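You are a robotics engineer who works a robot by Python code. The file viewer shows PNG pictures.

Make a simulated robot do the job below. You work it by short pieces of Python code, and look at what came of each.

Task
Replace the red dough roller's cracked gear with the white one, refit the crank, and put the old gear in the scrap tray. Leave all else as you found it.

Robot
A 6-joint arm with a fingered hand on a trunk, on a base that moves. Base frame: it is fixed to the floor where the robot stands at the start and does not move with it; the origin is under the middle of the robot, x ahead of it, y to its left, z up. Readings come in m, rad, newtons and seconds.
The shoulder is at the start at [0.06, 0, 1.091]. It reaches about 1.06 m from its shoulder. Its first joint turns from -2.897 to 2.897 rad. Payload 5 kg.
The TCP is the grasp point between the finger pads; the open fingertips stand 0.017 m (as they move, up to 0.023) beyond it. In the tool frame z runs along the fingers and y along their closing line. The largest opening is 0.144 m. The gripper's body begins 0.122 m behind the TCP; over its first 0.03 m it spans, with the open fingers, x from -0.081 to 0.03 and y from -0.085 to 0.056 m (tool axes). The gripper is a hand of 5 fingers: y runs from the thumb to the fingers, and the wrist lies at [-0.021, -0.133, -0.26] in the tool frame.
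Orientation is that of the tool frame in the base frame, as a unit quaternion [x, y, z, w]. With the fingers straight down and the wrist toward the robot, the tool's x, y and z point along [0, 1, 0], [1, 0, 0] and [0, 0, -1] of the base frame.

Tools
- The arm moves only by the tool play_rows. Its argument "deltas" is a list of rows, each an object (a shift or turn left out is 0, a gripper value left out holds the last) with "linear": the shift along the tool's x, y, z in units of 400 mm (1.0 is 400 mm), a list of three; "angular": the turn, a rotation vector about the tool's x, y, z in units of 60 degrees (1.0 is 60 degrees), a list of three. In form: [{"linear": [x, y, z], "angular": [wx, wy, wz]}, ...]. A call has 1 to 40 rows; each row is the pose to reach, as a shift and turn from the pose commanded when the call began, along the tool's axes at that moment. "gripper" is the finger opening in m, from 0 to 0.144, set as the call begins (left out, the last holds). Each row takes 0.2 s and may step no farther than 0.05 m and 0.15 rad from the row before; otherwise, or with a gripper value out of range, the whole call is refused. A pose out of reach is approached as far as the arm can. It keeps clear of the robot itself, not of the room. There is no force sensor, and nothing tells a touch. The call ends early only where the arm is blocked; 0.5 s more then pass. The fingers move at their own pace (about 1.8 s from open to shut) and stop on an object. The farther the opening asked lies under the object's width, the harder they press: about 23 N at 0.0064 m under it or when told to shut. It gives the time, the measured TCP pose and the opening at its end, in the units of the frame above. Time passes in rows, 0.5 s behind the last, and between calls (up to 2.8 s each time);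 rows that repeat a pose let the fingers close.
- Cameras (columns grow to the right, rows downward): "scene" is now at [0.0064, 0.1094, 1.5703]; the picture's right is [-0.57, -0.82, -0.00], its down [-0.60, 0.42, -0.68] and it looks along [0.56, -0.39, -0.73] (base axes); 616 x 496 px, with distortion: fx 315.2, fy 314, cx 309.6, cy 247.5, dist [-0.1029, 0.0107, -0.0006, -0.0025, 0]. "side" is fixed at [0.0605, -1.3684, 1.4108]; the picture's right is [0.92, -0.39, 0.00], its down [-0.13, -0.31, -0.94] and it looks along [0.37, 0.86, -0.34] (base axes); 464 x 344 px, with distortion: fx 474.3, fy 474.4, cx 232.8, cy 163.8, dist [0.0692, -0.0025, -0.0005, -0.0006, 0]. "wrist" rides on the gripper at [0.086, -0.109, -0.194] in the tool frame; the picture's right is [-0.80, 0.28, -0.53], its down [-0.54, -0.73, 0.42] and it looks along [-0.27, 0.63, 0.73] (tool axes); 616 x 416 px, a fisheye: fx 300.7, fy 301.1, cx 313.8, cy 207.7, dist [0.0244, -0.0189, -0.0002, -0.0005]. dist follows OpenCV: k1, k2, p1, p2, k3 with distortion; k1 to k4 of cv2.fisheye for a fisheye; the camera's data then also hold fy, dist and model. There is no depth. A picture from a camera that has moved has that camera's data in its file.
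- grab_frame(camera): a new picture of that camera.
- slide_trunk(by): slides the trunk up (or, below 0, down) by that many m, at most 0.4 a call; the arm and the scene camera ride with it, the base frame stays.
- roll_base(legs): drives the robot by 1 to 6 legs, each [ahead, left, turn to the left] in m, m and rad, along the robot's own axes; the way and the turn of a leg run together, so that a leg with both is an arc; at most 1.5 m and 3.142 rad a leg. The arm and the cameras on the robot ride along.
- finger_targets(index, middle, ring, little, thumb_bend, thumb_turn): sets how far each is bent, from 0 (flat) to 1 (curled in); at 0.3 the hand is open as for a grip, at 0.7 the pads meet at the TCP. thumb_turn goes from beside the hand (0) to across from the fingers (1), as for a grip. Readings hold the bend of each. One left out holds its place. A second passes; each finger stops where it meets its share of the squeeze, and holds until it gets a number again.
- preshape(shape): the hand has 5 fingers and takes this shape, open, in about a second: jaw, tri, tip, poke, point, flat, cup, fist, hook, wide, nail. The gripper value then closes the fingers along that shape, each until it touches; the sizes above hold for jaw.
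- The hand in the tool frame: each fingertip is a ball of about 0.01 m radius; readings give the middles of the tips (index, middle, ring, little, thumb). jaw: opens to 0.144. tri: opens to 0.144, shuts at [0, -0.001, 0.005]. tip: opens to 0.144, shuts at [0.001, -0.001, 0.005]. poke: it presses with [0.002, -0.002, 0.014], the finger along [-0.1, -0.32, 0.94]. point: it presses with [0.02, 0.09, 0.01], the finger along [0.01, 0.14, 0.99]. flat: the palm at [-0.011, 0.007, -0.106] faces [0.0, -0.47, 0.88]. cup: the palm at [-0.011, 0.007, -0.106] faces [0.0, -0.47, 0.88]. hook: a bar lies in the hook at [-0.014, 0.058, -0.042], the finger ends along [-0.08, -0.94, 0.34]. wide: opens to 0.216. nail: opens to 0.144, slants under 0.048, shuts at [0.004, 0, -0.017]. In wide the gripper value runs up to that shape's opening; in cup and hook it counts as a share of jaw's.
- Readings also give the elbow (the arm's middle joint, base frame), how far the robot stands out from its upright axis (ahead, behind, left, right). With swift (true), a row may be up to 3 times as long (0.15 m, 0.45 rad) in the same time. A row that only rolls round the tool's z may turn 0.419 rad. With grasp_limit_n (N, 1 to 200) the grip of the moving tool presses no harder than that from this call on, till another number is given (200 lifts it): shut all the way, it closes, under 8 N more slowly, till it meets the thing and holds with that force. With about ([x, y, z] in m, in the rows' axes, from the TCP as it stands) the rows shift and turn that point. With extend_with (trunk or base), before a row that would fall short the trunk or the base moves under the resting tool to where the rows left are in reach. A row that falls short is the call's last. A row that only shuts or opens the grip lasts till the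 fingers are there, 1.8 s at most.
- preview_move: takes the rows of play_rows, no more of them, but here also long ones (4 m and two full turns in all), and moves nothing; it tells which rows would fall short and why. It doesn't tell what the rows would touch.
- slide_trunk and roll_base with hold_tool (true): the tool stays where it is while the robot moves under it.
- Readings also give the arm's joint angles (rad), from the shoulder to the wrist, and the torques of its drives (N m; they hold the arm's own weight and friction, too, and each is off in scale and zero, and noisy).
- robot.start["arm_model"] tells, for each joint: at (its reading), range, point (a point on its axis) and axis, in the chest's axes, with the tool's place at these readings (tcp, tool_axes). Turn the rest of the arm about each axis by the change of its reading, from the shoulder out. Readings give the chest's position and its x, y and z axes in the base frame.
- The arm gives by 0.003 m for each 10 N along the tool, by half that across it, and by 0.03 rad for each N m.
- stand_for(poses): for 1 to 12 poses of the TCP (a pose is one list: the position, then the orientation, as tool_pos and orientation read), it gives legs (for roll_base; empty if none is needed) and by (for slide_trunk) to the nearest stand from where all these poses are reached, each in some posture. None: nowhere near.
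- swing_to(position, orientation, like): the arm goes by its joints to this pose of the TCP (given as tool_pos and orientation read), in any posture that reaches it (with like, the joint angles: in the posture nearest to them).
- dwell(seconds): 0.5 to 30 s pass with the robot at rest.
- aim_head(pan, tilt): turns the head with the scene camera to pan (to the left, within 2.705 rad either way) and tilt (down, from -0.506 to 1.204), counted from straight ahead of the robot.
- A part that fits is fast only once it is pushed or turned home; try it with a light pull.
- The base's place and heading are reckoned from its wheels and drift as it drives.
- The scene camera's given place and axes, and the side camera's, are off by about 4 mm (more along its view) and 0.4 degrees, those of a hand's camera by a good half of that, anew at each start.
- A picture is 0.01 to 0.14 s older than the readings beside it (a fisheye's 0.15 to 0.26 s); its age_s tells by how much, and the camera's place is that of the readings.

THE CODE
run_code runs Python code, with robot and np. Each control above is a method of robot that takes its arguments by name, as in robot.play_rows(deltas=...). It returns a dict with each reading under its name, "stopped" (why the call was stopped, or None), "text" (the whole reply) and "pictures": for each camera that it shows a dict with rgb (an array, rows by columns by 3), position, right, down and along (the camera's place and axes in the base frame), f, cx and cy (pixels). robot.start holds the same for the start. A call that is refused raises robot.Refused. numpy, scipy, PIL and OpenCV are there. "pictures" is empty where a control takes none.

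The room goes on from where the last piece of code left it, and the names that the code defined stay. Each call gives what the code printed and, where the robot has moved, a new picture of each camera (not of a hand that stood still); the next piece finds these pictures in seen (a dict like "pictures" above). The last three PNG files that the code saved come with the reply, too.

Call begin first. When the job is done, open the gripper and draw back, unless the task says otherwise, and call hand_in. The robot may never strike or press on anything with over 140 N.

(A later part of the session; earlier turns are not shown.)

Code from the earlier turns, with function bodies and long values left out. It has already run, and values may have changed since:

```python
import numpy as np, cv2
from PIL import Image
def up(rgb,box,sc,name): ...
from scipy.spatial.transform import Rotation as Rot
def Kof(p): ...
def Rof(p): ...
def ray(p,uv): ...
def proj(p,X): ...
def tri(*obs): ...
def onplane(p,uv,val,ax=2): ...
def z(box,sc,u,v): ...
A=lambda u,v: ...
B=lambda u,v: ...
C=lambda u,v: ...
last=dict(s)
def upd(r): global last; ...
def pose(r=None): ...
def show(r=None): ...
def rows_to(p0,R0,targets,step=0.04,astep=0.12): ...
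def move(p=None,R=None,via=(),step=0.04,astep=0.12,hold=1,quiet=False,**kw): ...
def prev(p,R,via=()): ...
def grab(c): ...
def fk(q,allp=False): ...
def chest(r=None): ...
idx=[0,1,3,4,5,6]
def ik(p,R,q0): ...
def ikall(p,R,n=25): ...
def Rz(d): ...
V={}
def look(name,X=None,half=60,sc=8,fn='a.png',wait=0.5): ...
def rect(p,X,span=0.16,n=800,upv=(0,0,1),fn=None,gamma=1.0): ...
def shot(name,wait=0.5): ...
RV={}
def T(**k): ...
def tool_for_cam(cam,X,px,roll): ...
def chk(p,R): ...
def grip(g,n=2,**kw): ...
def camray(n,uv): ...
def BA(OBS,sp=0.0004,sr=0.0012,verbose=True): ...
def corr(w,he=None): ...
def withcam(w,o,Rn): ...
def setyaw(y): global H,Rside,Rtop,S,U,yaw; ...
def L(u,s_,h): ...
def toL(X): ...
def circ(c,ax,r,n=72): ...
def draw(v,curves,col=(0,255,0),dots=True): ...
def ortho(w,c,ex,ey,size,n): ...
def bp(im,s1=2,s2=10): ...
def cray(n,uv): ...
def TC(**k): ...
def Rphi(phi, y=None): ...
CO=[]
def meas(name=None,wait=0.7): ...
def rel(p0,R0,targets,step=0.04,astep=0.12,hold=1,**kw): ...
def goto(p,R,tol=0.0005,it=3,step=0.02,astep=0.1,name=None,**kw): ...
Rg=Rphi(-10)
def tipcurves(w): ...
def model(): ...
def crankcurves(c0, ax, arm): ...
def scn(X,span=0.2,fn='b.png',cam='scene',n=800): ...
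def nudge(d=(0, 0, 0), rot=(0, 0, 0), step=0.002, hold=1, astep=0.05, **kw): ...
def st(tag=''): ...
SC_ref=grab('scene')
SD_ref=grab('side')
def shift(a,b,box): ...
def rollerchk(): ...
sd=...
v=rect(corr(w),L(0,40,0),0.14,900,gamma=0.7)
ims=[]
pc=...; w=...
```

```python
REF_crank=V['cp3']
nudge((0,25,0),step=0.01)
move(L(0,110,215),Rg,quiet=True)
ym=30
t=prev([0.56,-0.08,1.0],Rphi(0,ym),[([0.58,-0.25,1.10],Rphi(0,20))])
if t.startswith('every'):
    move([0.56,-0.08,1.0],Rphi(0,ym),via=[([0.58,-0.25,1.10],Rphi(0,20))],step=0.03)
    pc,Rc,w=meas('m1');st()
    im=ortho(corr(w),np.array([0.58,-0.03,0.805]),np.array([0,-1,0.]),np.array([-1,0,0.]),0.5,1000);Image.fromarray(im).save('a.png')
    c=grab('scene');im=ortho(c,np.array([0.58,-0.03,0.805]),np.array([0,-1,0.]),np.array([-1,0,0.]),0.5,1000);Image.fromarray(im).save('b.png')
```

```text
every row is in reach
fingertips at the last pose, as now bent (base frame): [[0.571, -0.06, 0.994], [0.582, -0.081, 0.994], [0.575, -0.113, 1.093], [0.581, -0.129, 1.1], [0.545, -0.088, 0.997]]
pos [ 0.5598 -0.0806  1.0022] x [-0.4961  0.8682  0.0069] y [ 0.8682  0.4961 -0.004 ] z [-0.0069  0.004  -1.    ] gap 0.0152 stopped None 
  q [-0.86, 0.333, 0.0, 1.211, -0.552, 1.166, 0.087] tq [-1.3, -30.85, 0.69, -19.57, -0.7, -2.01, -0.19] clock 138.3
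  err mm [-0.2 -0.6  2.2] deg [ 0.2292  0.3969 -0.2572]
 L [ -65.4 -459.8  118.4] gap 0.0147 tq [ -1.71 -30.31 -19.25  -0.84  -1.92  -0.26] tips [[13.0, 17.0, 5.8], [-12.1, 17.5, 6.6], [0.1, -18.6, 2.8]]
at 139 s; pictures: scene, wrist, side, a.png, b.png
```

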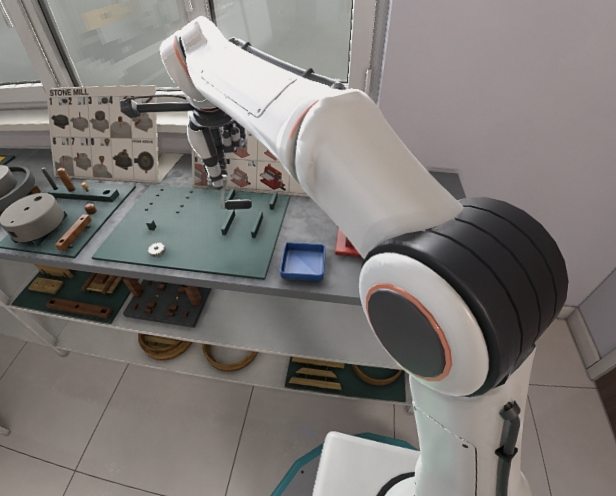

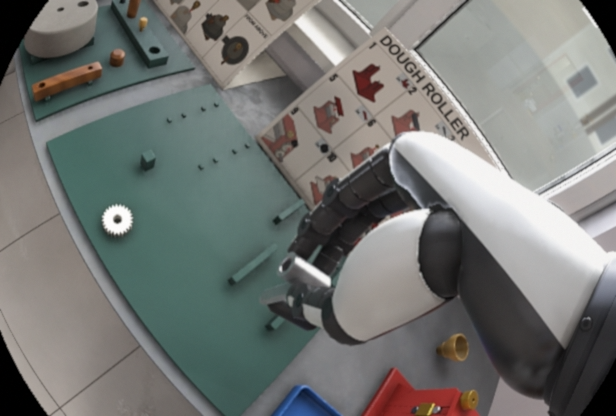

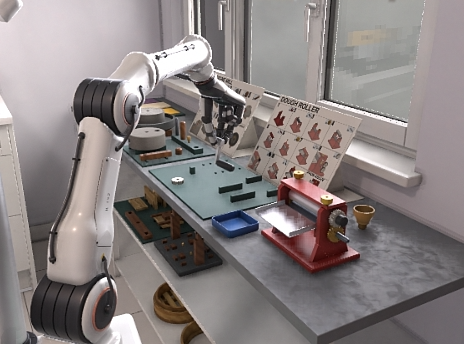

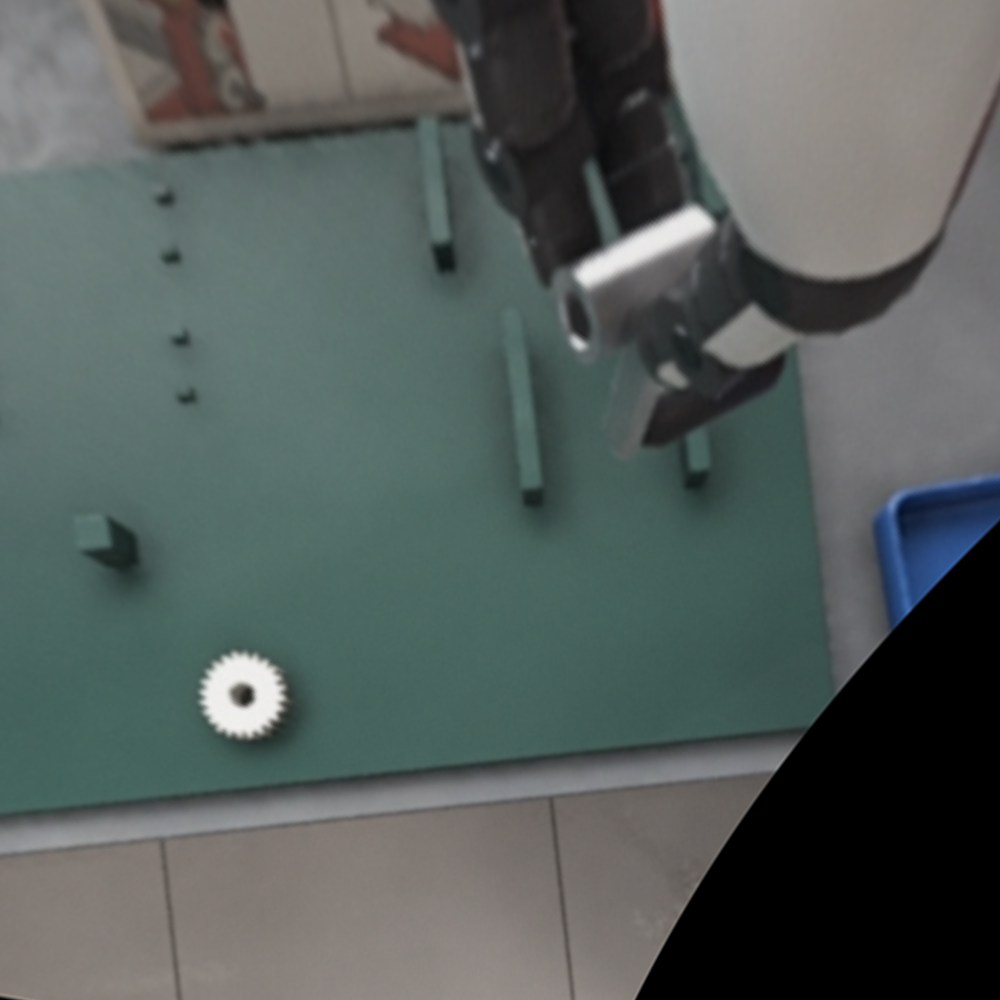

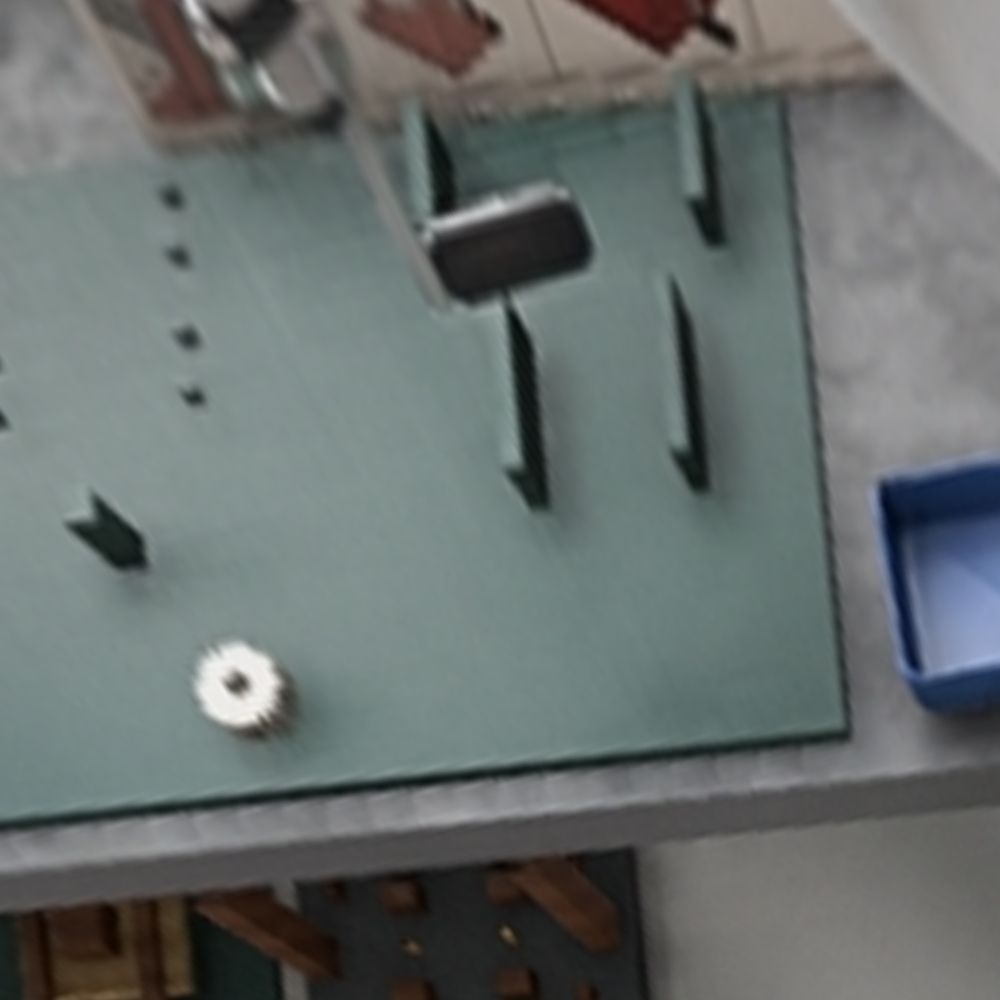

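```python
print('gear',tri((corr(V['m1']),(117,219)),(grab('scene'),(156,248))))
cp,cR=chest()
for hub,ym in[((0.51,-0.02),60),((0.52,-0.04),45),((0.50,-0.09),75),((0.50,-0.06),60),((0.55,0.01),20)]:
  for dz in(0,0.12):
    out=[]
    for phi in(0,30,40,50):
        q,e,sv=ik(cR.T@(np.r_[hub,0.845]-cp-[0,0,dz]),cR.T@Rphi(phi,ym),last['joint angles']);out.append((phi,round(e,4),round(sv,3)))
    print(hub,ym,dz,[tuple(map(float,o)) for o in out],q.round(2))
```

```text
gear (array([0.4818, 0.0951, 0.8114]), array([0.0009, 0.0009]))
(0.51, -0.02) 60 0 [(0.0, 0.0, 0.059), (30.0, 0.0, 0.007), (40.0, 0.0273, 0.0), (50.0, 0.0549, 0.0)] [-0.92  1.15  0.    0.21 -0.83  2.24 -0.92]
(0.51, -0.02) 60 0.12 [(0.0, 0.0, 0.037), (30.0, 0.0, 0.04), (40.0, 0.0107, 0.0), (50.0, 0.0386, 0.0)] [-0.93  1.31  0.    0.21 -0.74  2.09 -0.83]
(0.52, -0.04) 45 0 [(0.0, 0.0, 0.057), (30.0, 0.0, 0.029), (40.0, 0.0189, 0.0), (50.0, 0.0463, 0.0)] [-0.86  1.16  0.    0.21 -0.81  2.3  -0.74]
(0.52, -0.04) 45 0.12 [(0.0, 0.0, 0.034), (30.0, 0.0, 0.047), (40.0, 0.0023, 0.0), (50.0, 0.0301, 0.0)] [-0.86  1.31  0.    0.21 -0.72  2.14 -0.65]
(0.5, -0.09) 75 0 [(0.0, 0.0, 0.064), (30.0, 0.0, 0.052), (40.0, 0.0, 0.027), (50.0, 0.0164, 0.0)] [-0.92  1.16  0.    0.21 -1.06  2.48 -1.39]
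(0.5, -0.09) 75 0.12 [(0.0, 0.0, 0.045), (30.0, 0.0, 0.061), (40.0, 0.0, 0.046), (50.0, 0.0002, 0.0)] [-0.92  1.33  0.    0.21 -0.92  2.29 -1.24]
(0.5, -0.06) 60 0 [(0.0, 0.0, 0.055), (30.0, 0.0, 0.043), (40.0, 0.0055, 0.0), (50.0, 0.0325, 0.0)] [-0.91  1.16  0.    0.21 -0.94  2.4  -1.06]
(0.5, -0.06) 60 0.12 [(0.0, 0.0, 0.032), (30.0, 0.0, 0.056), (40.0, 0.0, 0.032), (50.0, 0.0161, 0.0)] [-0.91  1.32  0.    0.21 -0.82  2.22 -0.94]
(0.55, 0.01) 20 0 [(0.0, 0.0, 0.06), (30.0, 0.0173, 0.0), (40.0, 0.0412, 0.0), (50.0, 0.0647, 0.0)] [-0.81  1.16  0.    0.21 -0.6   2.12 -0.19]
(0.55, 0.01) 20 0.12 [(0.0, 0.0, 0.055), (30.0, 0.0009, 0.0), (40.0, 0.0253, 0.0), (50.0, 0.0496, 0.0)] [-0.82  1.32  0.    0.21 -0.54  1.98 -0.14]
at 139 s; pictures: none, as the robot has not moved
```

```python
ym=60;D_=Rz(ym)@[1,0,0]
hubF=np.array([0.512,-0.047]);MZ=0.805
hub_t=np.array([0,-0.001,0.0035])
def hubpos(th): return np.r_[hubF,MZ+0.010]-0.062*D_+0.062*(np.sin(np.radians(th))*D_+np.cos(np.radians(th))*H)
def toolfor(th,phi,deep=0):
    R=Rphi(phi,ym);return hubpos(th)-R@(hub_t-[0,0,deep]),R
p,R=toolfor(40,30)
move(p+[0,0.03,0.09],Rphi(0,ym),step=0.03);meas('m2')
move(p+[0,0,0.03],R,step=0.02);pc,Rc,w=meas('m3');st()
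def gearfit(w,X0,zz=None):
    # centroid of the white top face in a view rectified to a level plane
    c=corr(w);n=300;sz=0.075;X0=np.array(X0,float)
    im=ortho(c,X0,np.array([1,0,0.]),np.array([0,1,0.]),sz,n).astype(np.float32).min(2)
    hi=np.percentile(im,92);lo=np.percentile(im,30);m=(im>0.5*hi+0.5*lo).astype(np.uint8)
    cs,hh=cv2.findContours(m,cv2.RETR_CCOMP,cv2.CHAIN_APPROX_NONE);cs=sorted(cs,key=cv2.contourArea)[::-1]
    out=[]
    for k in cs[:2]:
        mm=cv2.moments(k);out.append((X0+np.array([mm['m10']/mm['m00']-(n-1)/2,mm['m01']/mm['m00']-(n-1)/2,0])*sz/n,np.sqrt(mm['m00']/np.pi)*sz/n))
    return out,im
ims=[];obs=[]
for n in('m1','m2','m3'):
    o,im=gearfit(V[n],[0.482,0.096,0.817]);print(n,o,V[n]['position']);ims.append(im);obs.append((corr(V[n]),proj(corr(V[n]),o[0][0])))
print(tri(*obs))
Image.fromarray(np.hstack(ims).astype(np.uint8)).save('a.png')
scn(hubpos(60),0.3);
```

```text
pos [ 0.5039 -0.0321  0.9544] x [-0.8649  0.5019 -0.0049] y [ 0.5019  0.8649 -0.0028] z [ 0.0028 -0.0049 -1.    ] gap 0.0147 stopped None 
  q [-0.874, 0.344, 0.0, 1.314, -0.131, 0.991, -0.496] tq [-1.04, -31.19, 0.54, -19.42, 0.44, -1.62, -0.16] clock 140.7
  err mm [ 1.6656  1.8145 -0.6258] deg [-0.2806 -0.162  -0.1285]
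pos [ 0.5008 -0.0638  0.8948] x [-0.8662  0.4997 -0.0013] y [ 0.4339  0.7508 -0.498 ] z [-0.2478 -0.4319 -0.8672] gap 0.0148 stopped None 
  q [-0.88, 0.794, 0.0, 0.686, -0.569, 1.859, -0.761] tq [-0.71, -38.33, 1.03, -17.43, -0.07, -0.25, -0.24] clock 143.0
  err mm [-1.4344  0.1145 -0.2258] deg [ 0.0783 -0.1342  0.0203]
 L [-121.9 -482.4   11.2] gap 0.0148 tq [ -0.67 -38.27 -17.42   0.08  -0.29  -0.26] tips [[12.4, 16.5, 6.1], [-11.9, 16.4, 6.1], [0.1, -18.6, 2.8]]
m1 [(array([0.4808, 0.094 , 0.817 ]), np.float64(0.019496454550075565)), (array([0.4806, 0.0937, 0.817 ]), np.float64(0.005843687404127191))] [ 0.4234 -0.0592  1.196 ]
m2 [(array([0.4793, 0.093 , 0.817 ]), np.float64(0.019397478697942346)), (array([0.479 , 0.0927, 0.817 ]), np.float64(0.005873400541012703))] [ 0.3739 -0.081   1.1449]
m3 [(array([0.4787, 0.0936, 0.817 ]), np.float64(0.0194210535440255)), (array([0.4788, 0.0934, 0.817 ]), np.float64(0.005999075887722611))] [ 0.4281 -0.0196  1.1157]
(array([0.4806, 0.0956, 0.8123]), array([0.0009, 0.0002, 0.0011]))
at 144 s; pictures: scene, wrist, side, a.png, b.png
```

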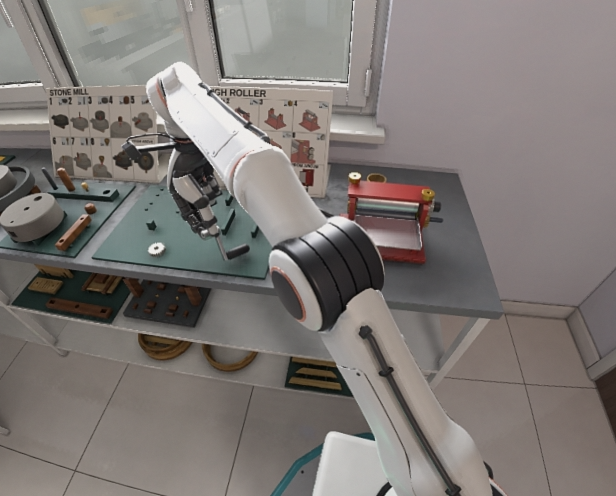

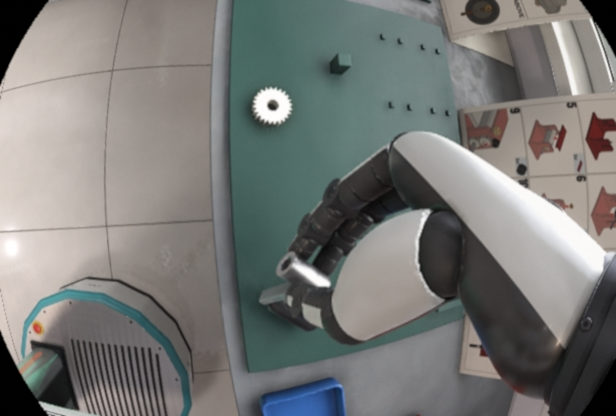

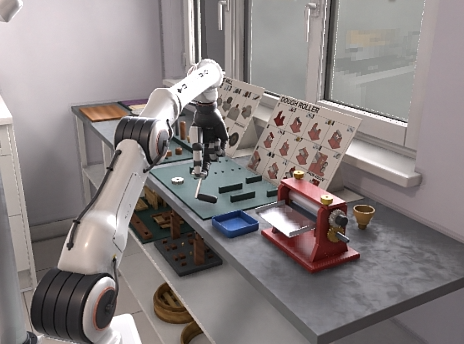

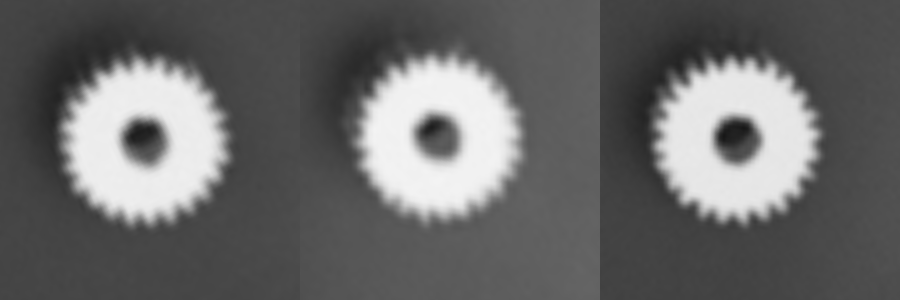

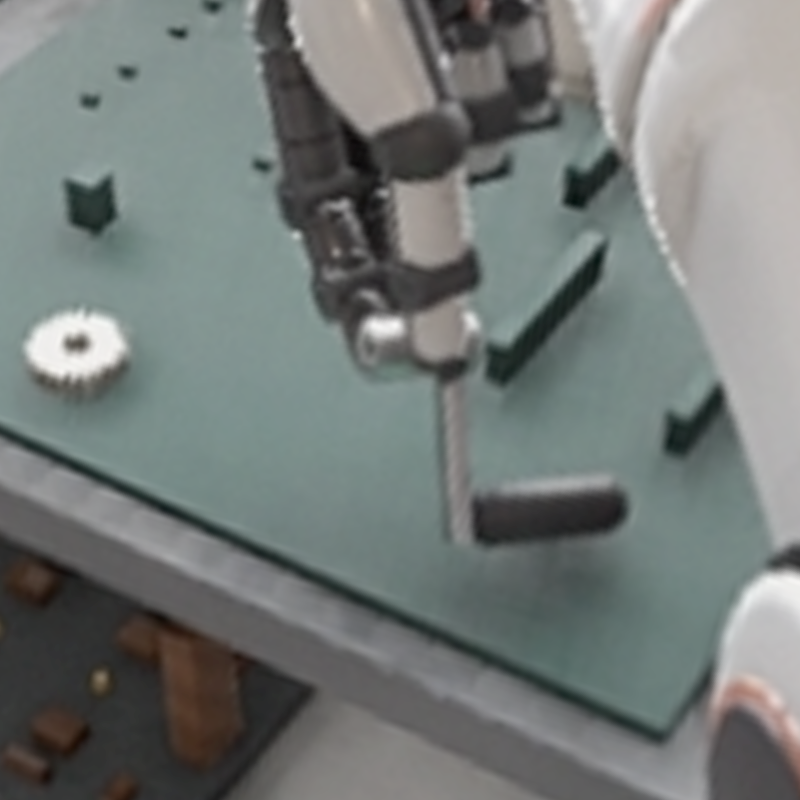

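```python
def gshift(a,b,box,mode=cv2.MOTION_TRANSLATION):
    x0,y0,x1,y1=box;g=lambda p:cv2.GaussianBlur(p['rgb'].astype(np.float32).mean(2),(0,0),0.7)
    M=np.array([[1,0,x0],[0,1,y0]],np.float32)
    try:
        cc,M=cv2.findTransformECC(g(a)[y0:y1,x0:x1],g(b),M,mode,(3,100,1e-6),None,1);return np.array([M[0,2]-x0,M[1,2]-y0,cc]).round(2)
    except Exception as e: return None
nudge((0,0,-20),step=0.005,gripper=0.0,grasp_limit_n=8);pc,Rc,w0=meas('m4');st()
ims=[w0['rgb'][240:350,245:355]]
for i in range(5):
    nudge((0,0,-2.5),step=0.002);pc,Rc,w=meas();print(i,pc,pose()[0],'hub',gshift(w0,w,(276,250,305,282)),'arm',gshift(w0,w,(256,283,290,318)),np.array(last['joint torques'])[idx],last['finger_gap'])
    ims.append(w['rgb'][240:350,245:355])
Image.fromarray(cv2.resize(np.vstack([np.hstack(ims[:3]),np.hstack(ims[3:])]),None,fx=4,fy=4,interpolation=cv2.INTER_CUBIC)).save('a.png')
scn(hubpos(60),0.2);scn(hubpos(60),0.25,'c.png','side');
```

```text
L [-121.  -483.5   -8.1] gap 0.0166 tq [ -0.48 -35.85 -16.05  -0.57  -0.46  -0.37] tips [[12.7, 18.4, 6.8], [-12.5, 16.1, 4.9], [2.1, -20.1, 4.6]]
0 [ 0.5033 -0.0621  0.8735] [ 0.5029 -0.0641  0.8746] hub [ 0.14 -0.44  0.9 ] arm [0.66 0.9  0.98] [  0.32 -35.22 -14.74  -0.64  -0.67  -0.44] 0.0148
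1 [ 0.5033 -0.0626  0.8709] [ 0.502  -0.0621  0.8722] hub [ 0.83 -0.67  0.96] arm [1.56 2.51 0.88] [ -0.25 -34.99 -13.95  -0.69  -0.55  -0.41] 0.0149
2 [ 0.5039 -0.0626  0.8691] [ 0.5049 -0.0617  0.8684] hub [ 1.29 -0.88  0.93] arm [2.17 3.36 0.83] [  0.16 -34.89 -14.99  -0.94  -0.41  -0.54] 0.0149
3 [ 0.5038 -0.0635  0.8637] [ 0.5045 -0.0644  0.8634] hub [ 2.15 -1.48  0.95] arm None [  0.1  -36.2  -15.22  -0.58  -0.39  -0.33] 0.0148
4 [ 0.5047 -0.0648  0.8608] [ 0.5022 -0.0645  0.8608] hub [ 2.71 -1.83  0.91] arm [17.54  7.69  0.41] [ -1.31 -37.11 -16.09   0.    -0.29  -0.24] 0.0148
at 153 s; pictures: scene, wrist, side, a.png, b.png, c.png
```

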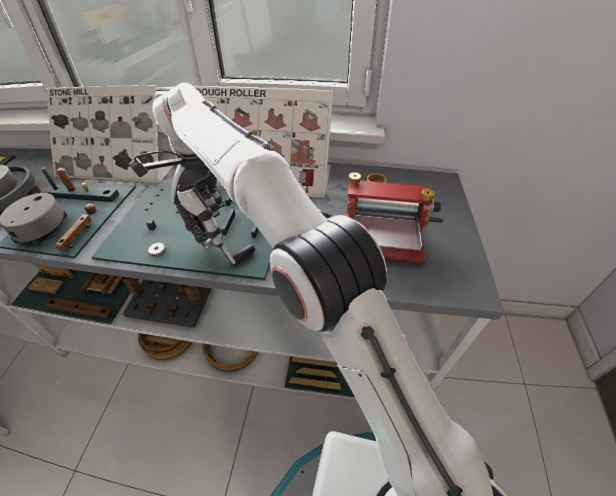

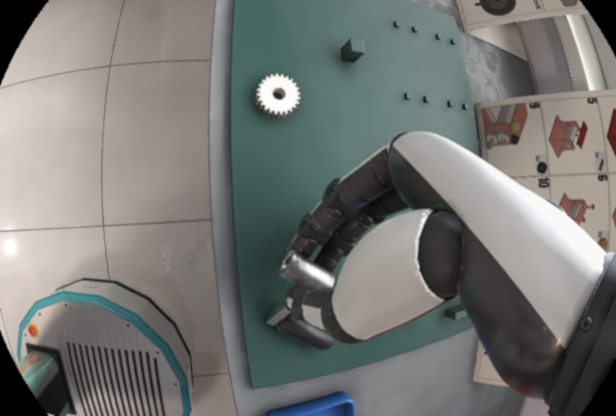

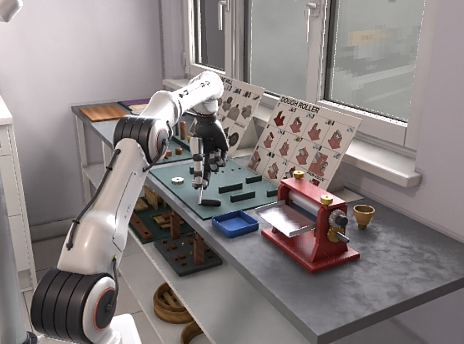

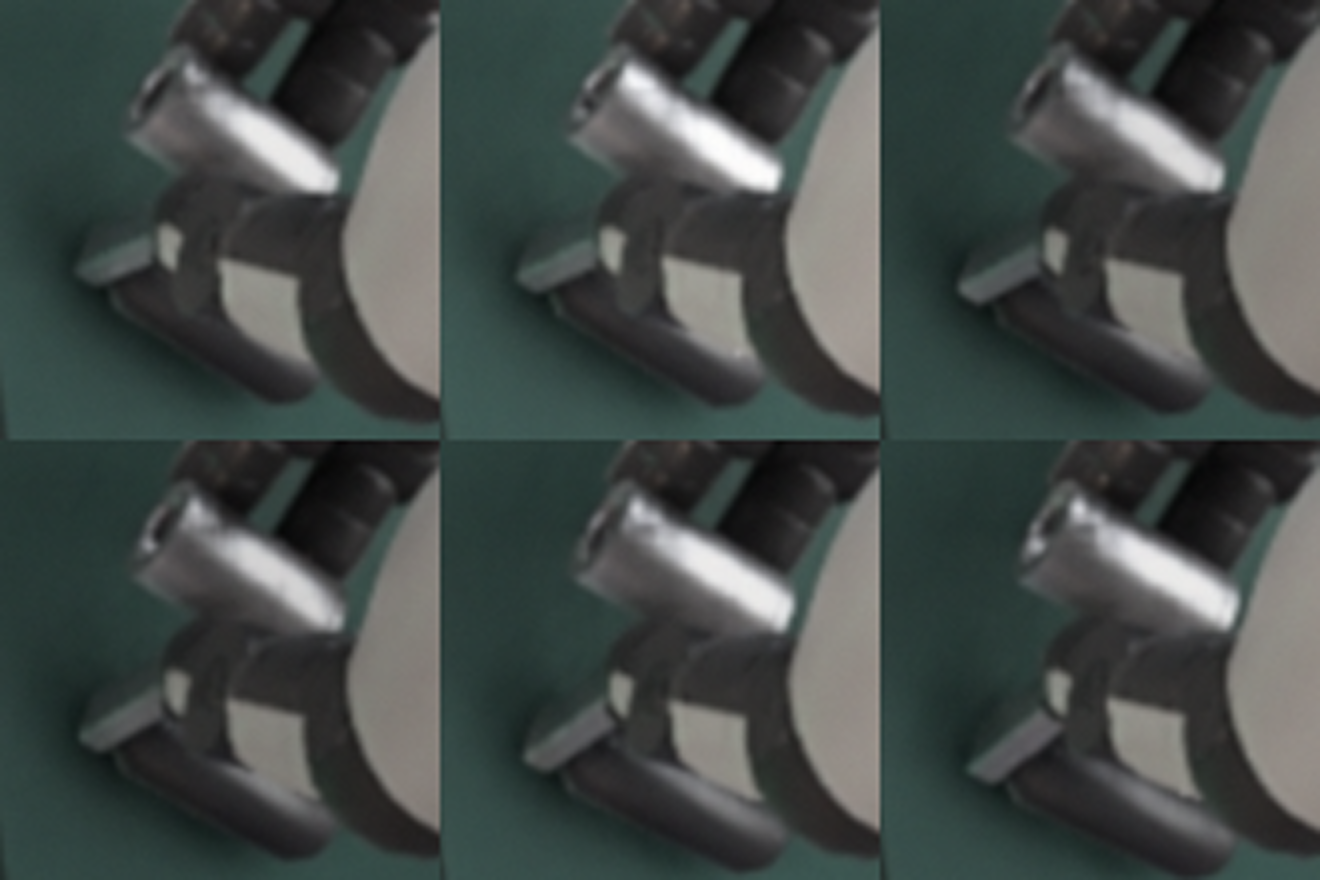

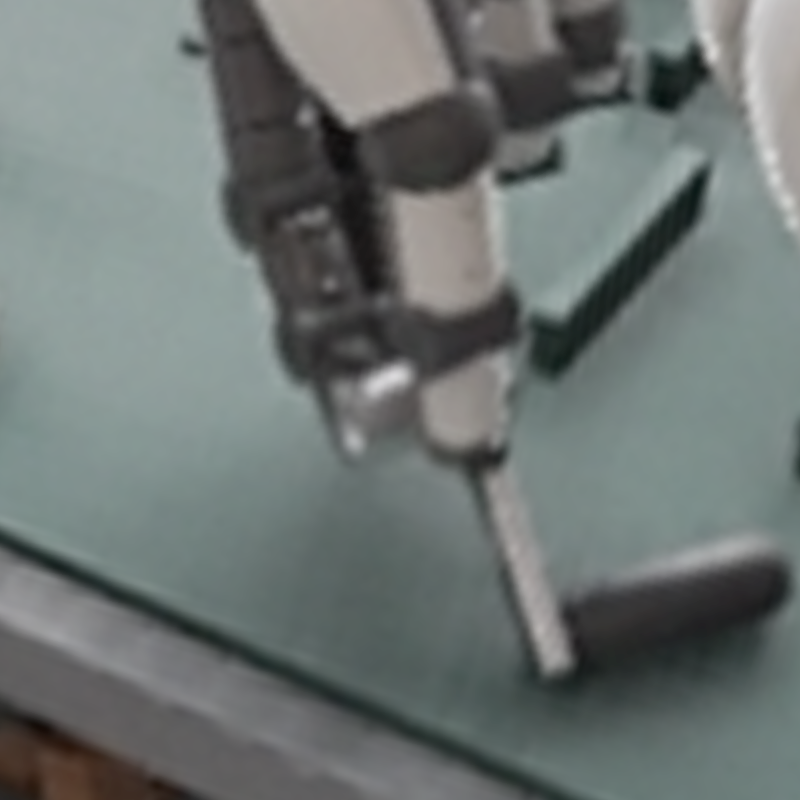

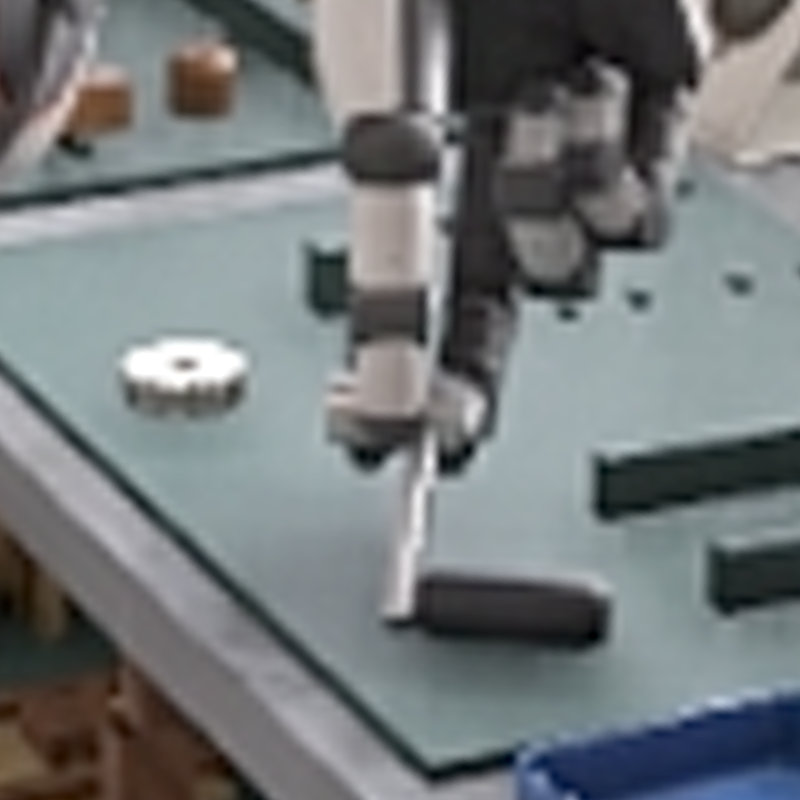

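```python
pc,Rc,w=meas('m5');c=grab('scene');sd=grab('side')
Xc=np.array([0.51,-0.09,0.835])
RV['m5']=rect(corr(w),Xc,0.16,800,upv=D_,gamma=0.6,fn='a.png');RV['m5s']=rect(c,Xc,0.3,900,gamma=0.7,fn='b.png');RV['m5d']=rect(sd,Xc+[0,0.05,0],0.3,900,gamma=0.7,fn='c.png')
print(proj(RV['m5s'],[0.4797,0.0937,0.8165]),proj(RV['m5d'],[0.4797,0.0937,0.8165]))
```

```text
[-11.7468 332.9521] [249.9937 373.3843]
at 154 s; pictures: scene, wrist, side, a.png, b.png, c.png
```

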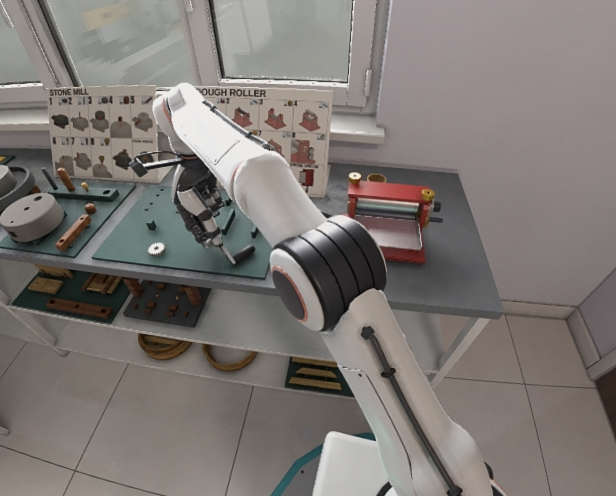

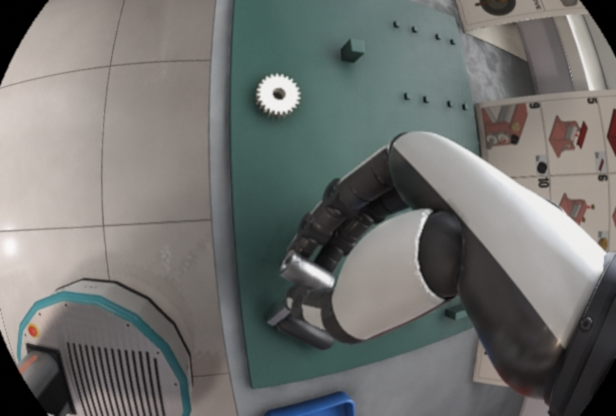

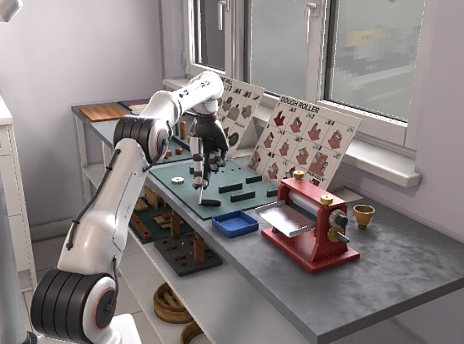

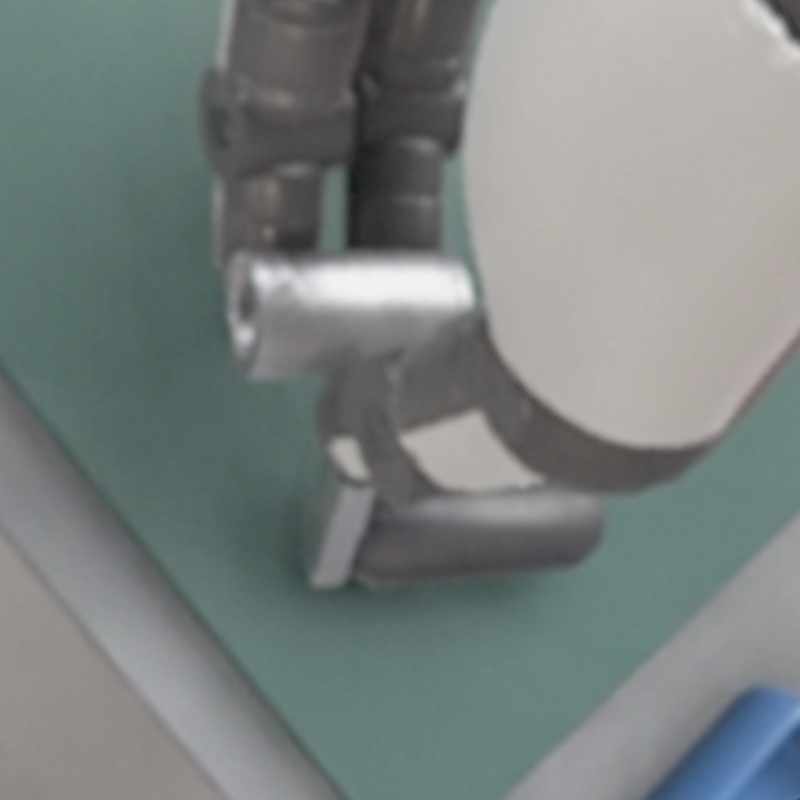

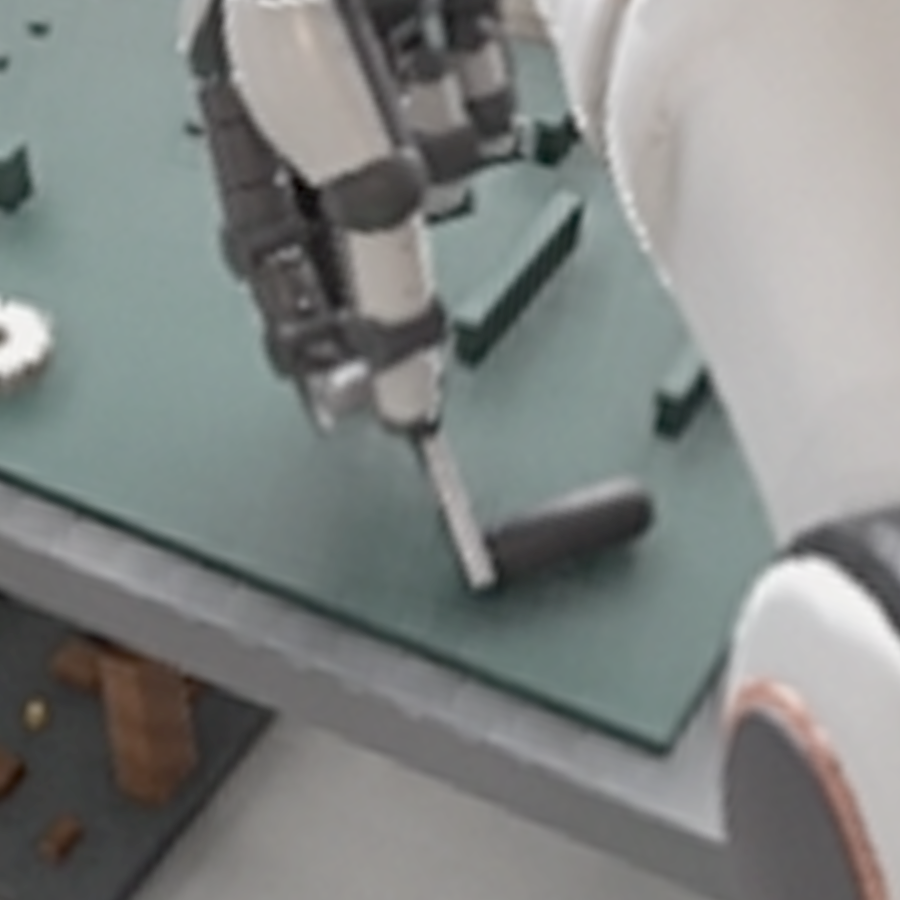

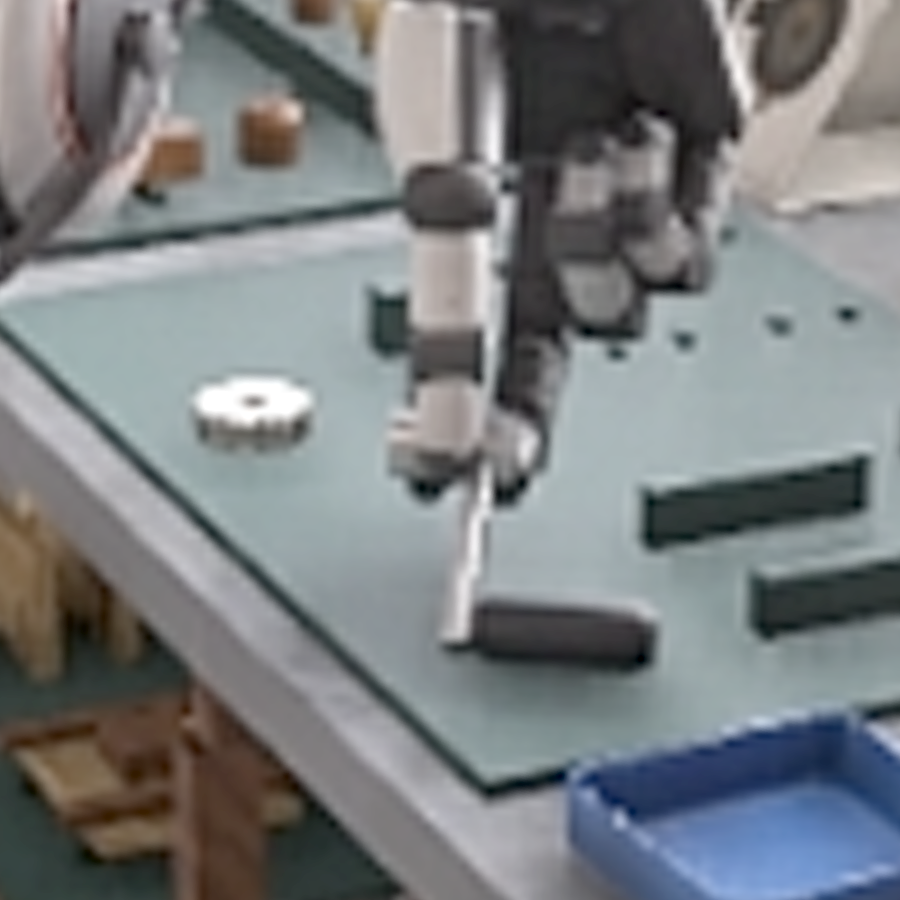

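```python
def toolcam(w):
    # the corrected wrist camera expressed in the tool frame
    ct=np.mean([c[0] for c in CO],0);cr=Rot.from_matrix([c[1] for c in CO]).mean().as_matrix()
    return corr(withcam(w,ct,cr))
ims=[]
for n in('cp1','cp3','m1','m2','m3','m4'):
    v=rect(toolcam(V[n]),[-0.005,0,0.025],0.11,500,upv=(0,1,0),gamma=0.6)
    a=np.radians(10)
    ims.append(draw(v,crankcurves(np.array([0.0235,-0.001,0.0035]),np.array([-1,0,0.]),np.array([0,-np.sin(a),np.cos(a)]))))
Image.fromarray(np.vstack([np.hstack(ims[:3]),np.hstack(ims[3:])])).save('a.png')
```

```text
at 154 s; pictures: a.png
```

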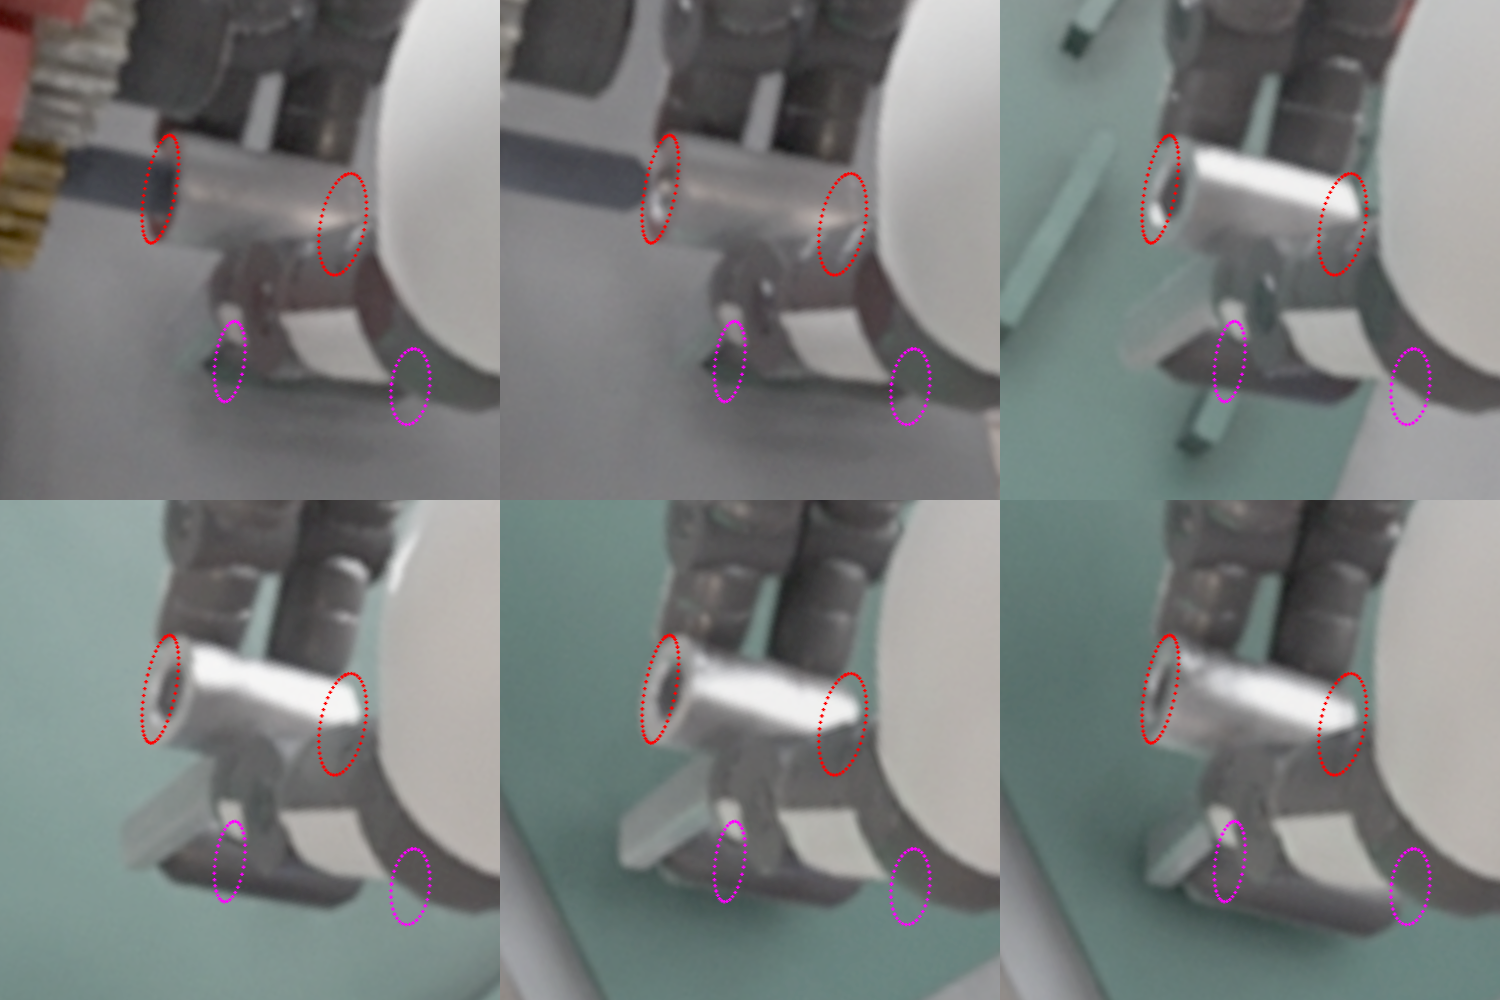

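```python
pc,Rc,w=meas();pm=(pc+pose()[0])/2
hub_t=np.array([0,-0.001,0.002]);h0=pm+Rc@hub_t;th0=np.degrees(np.arccos((h0[2]-0.815)/0.062));print(h0,th0)
hb=h0-0.062*(np.sin(np.radians(th0))*D_+np.cos(np.radians(th0))*H)
def hubpos(th): return hb+0.062*(np.sin(np.radians(th))*D_+np.cos(np.radians(th))*H)+D_*0.005*np.radians(th-th0)
ims=[]
grip(0.0,2,grasp_limit_n=4)
for th,phi in[(52,28),(60,25),(67,21),(73,17)]:
    p,R=toolfor(th,phi);rel(pm,Rc,[(p,R)],0.002,0.02);pc,Rc,w=meas();pm=(pc+pose()[0])/2;print(th,pm,np.array(last['joint torques'])[idx],last['finger_gap'],last['fingertips'][:2],last['fingertips'][4])
    ims.append(np.vstack([rect(toolcam(w),[-0.005,-0.01,0.015],0.13,400,upv=(0,1,0),gamma=0.6)['rgb'],scn(hubpos(70)-0.02*D_,0.2,None,n=400)['rgb']]))
Image.fromarray(np.hstack(ims)).save('a.png')
scn(hubpos(60),0.25,'c.png','side');
```

```text
[ 0.5024 -0.0662  0.8596] 44.04877562705097
52 [ 0.5076 -0.0585  0.8548] [ -0.77 -37.26 -16.83   0.02  -0.48  -0.24] 0.0142 [[0.012, 0.0164, 0.0059], [-0.0114, 0.0168, 0.0063]] [0.0005, -0.0199, 0.0035]
60 [ 0.5082 -0.0545  0.8476] [ -0.3  -35.13 -17.1   -0.28  -0.64  -0.39] 0.0142 [[0.012, 0.0164, 0.0059], [-0.0114, 0.0176, 0.0057]] [0.0005, -0.0199, 0.0035]
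67 [ 0.5107 -0.0489  0.8443] [  0.83 -30.2  -13.35  -0.98  -0.87  -0.56] 0.0141 [[0.0132, 0.0186, 0.0073], [-0.012, 0.0193, 0.007]] [0.0008, -0.0221, 0.0049]
73 [ 0.5118 -0.0497  0.8348] [ -1.12 -28.82 -13.88  -0.33  -0.83  -0.35] 0.0133 [[0.0122, 0.0155, 0.0046], [-0.0121, 0.0164, 0.0053]] [-0.0002, -0.0196, 0.0054]
at 164 s; pictures: scene, wrist, side, a.png, c.png
```

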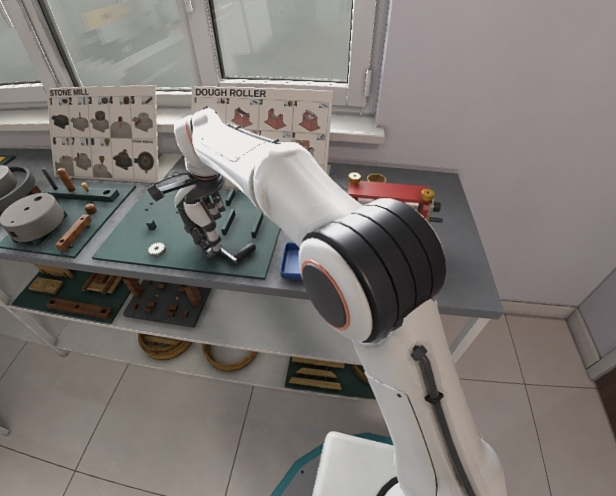

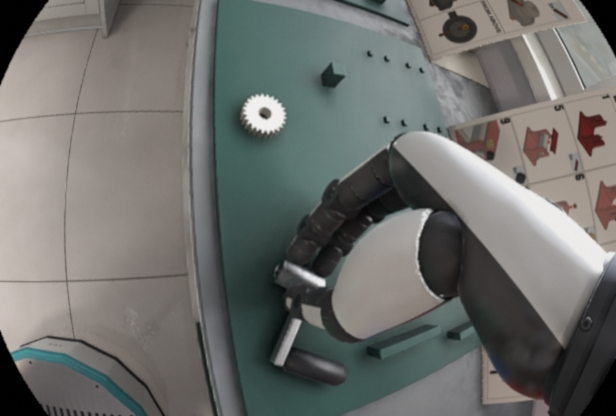

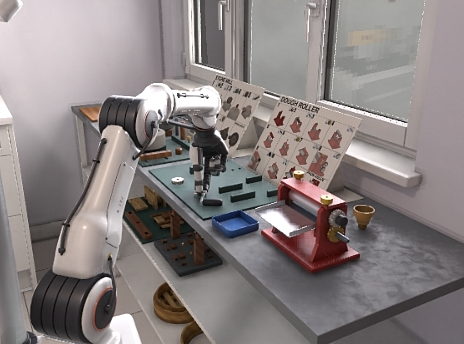

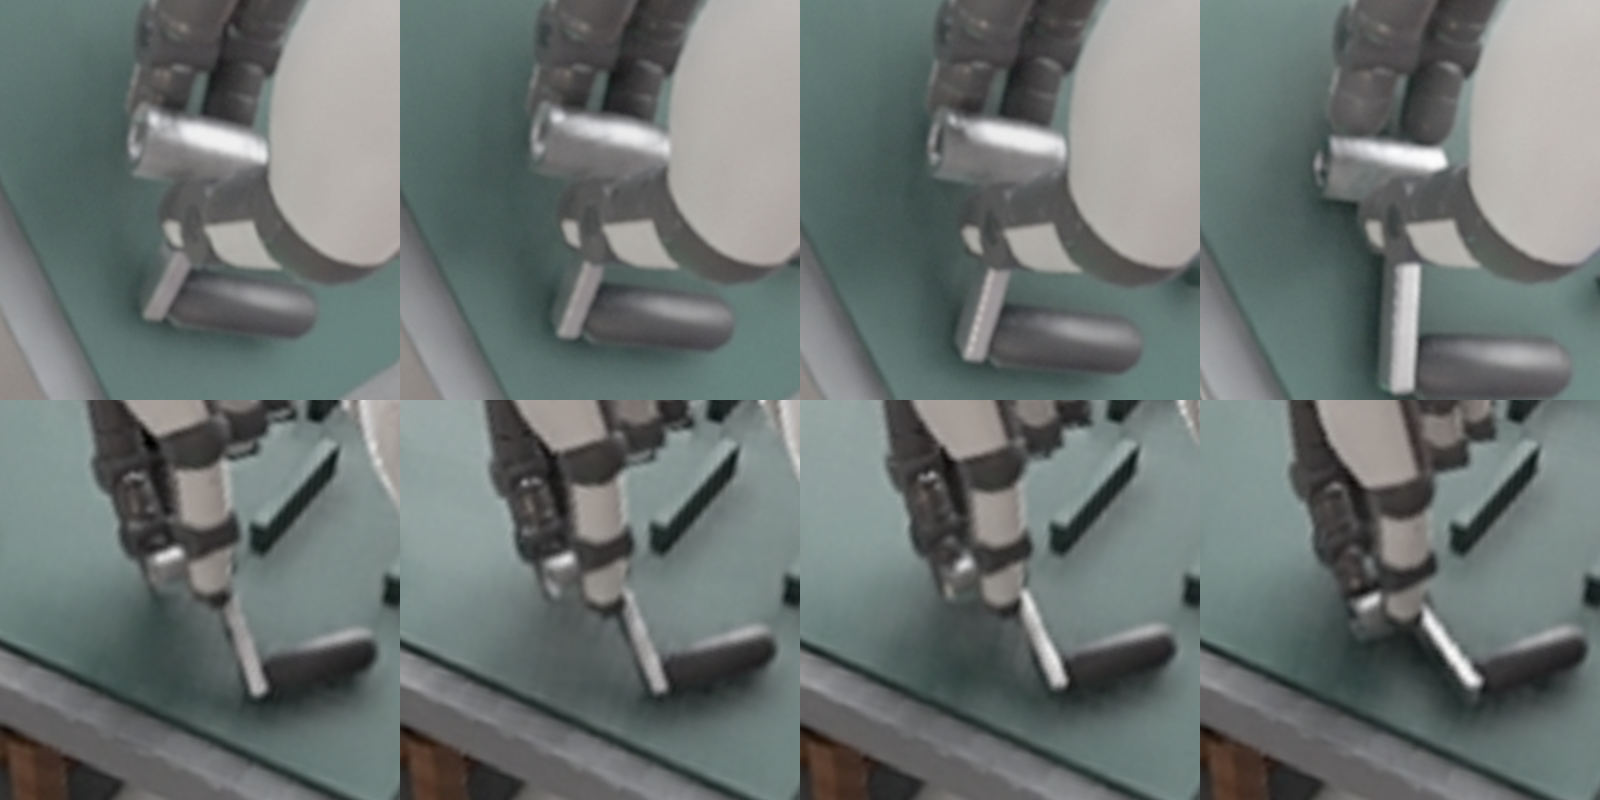

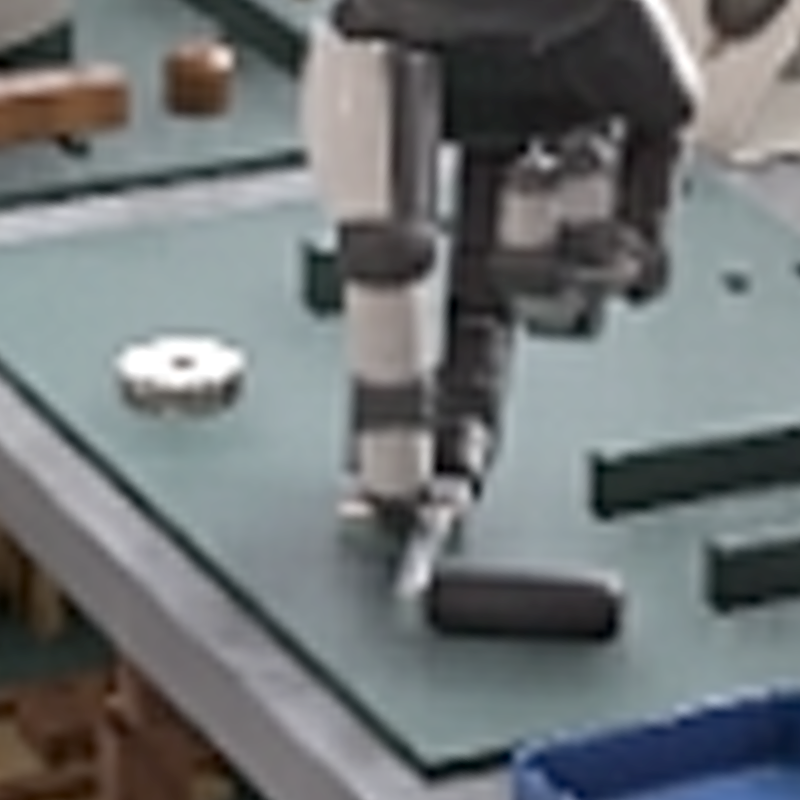

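```python
nudge((0,0,8),step=0.002);st()
nudge((0,0,30),step=0.005,gripper=0.05,grasp_limit_n=200);st()
move([0.53,-0.075,0.90],Rphi(0,ym),step=0.02)
pc,Rc,w=meas('k1')
Image.fromarray((255*(ortho(corr(w),np.array([0.52,-0.08,0.815]),np.array([0,-1,0.]),np.array([-1,0,0.]),0.2,1000)/255)**0.6).astype(np.uint8)).save('a.png')
```

```text
L [-109.4 -494.   -45.6] gap 0.0086 tq [ -1.37 -34.55 -17.49  -0.06  -0.67  -0.31] tips [[11.6, 10.7, 5.0], [-13.9, 14.1, 5.6], [1.1, -14.5, 4.6]]
 L [-109.9 -492.7  -15. ] gap 0.0493 tq [ -1.37 -35.35 -18.24   0.14  -0.86  -0.28] tips [[11.7, 35.5, 5.3], [-13.2, 34.7, 4.9], [0.7, -36.0, 3.6]]
pos [ 0.5316 -0.074   0.899 ] x [-0.87    0.4931 -0.001 ] y [ 0.4931  0.87   -0.0039] z [-0.001  -0.0039 -1.    ] gap 0.0492 stopped None 
  q [-0.784, 0.321, 0.0, 1.48, 0.023, 0.85, -0.628] tq [-1.55, -29.52, 1.07, -18.6, 0.44, -1.31, -0.13] clock 169.4
  err mm [ 1.6  1.  -1. ] deg [-0.2214  0.0593  0.4546]
at 170 s; pictures: scene, wrist, side, a.png
```

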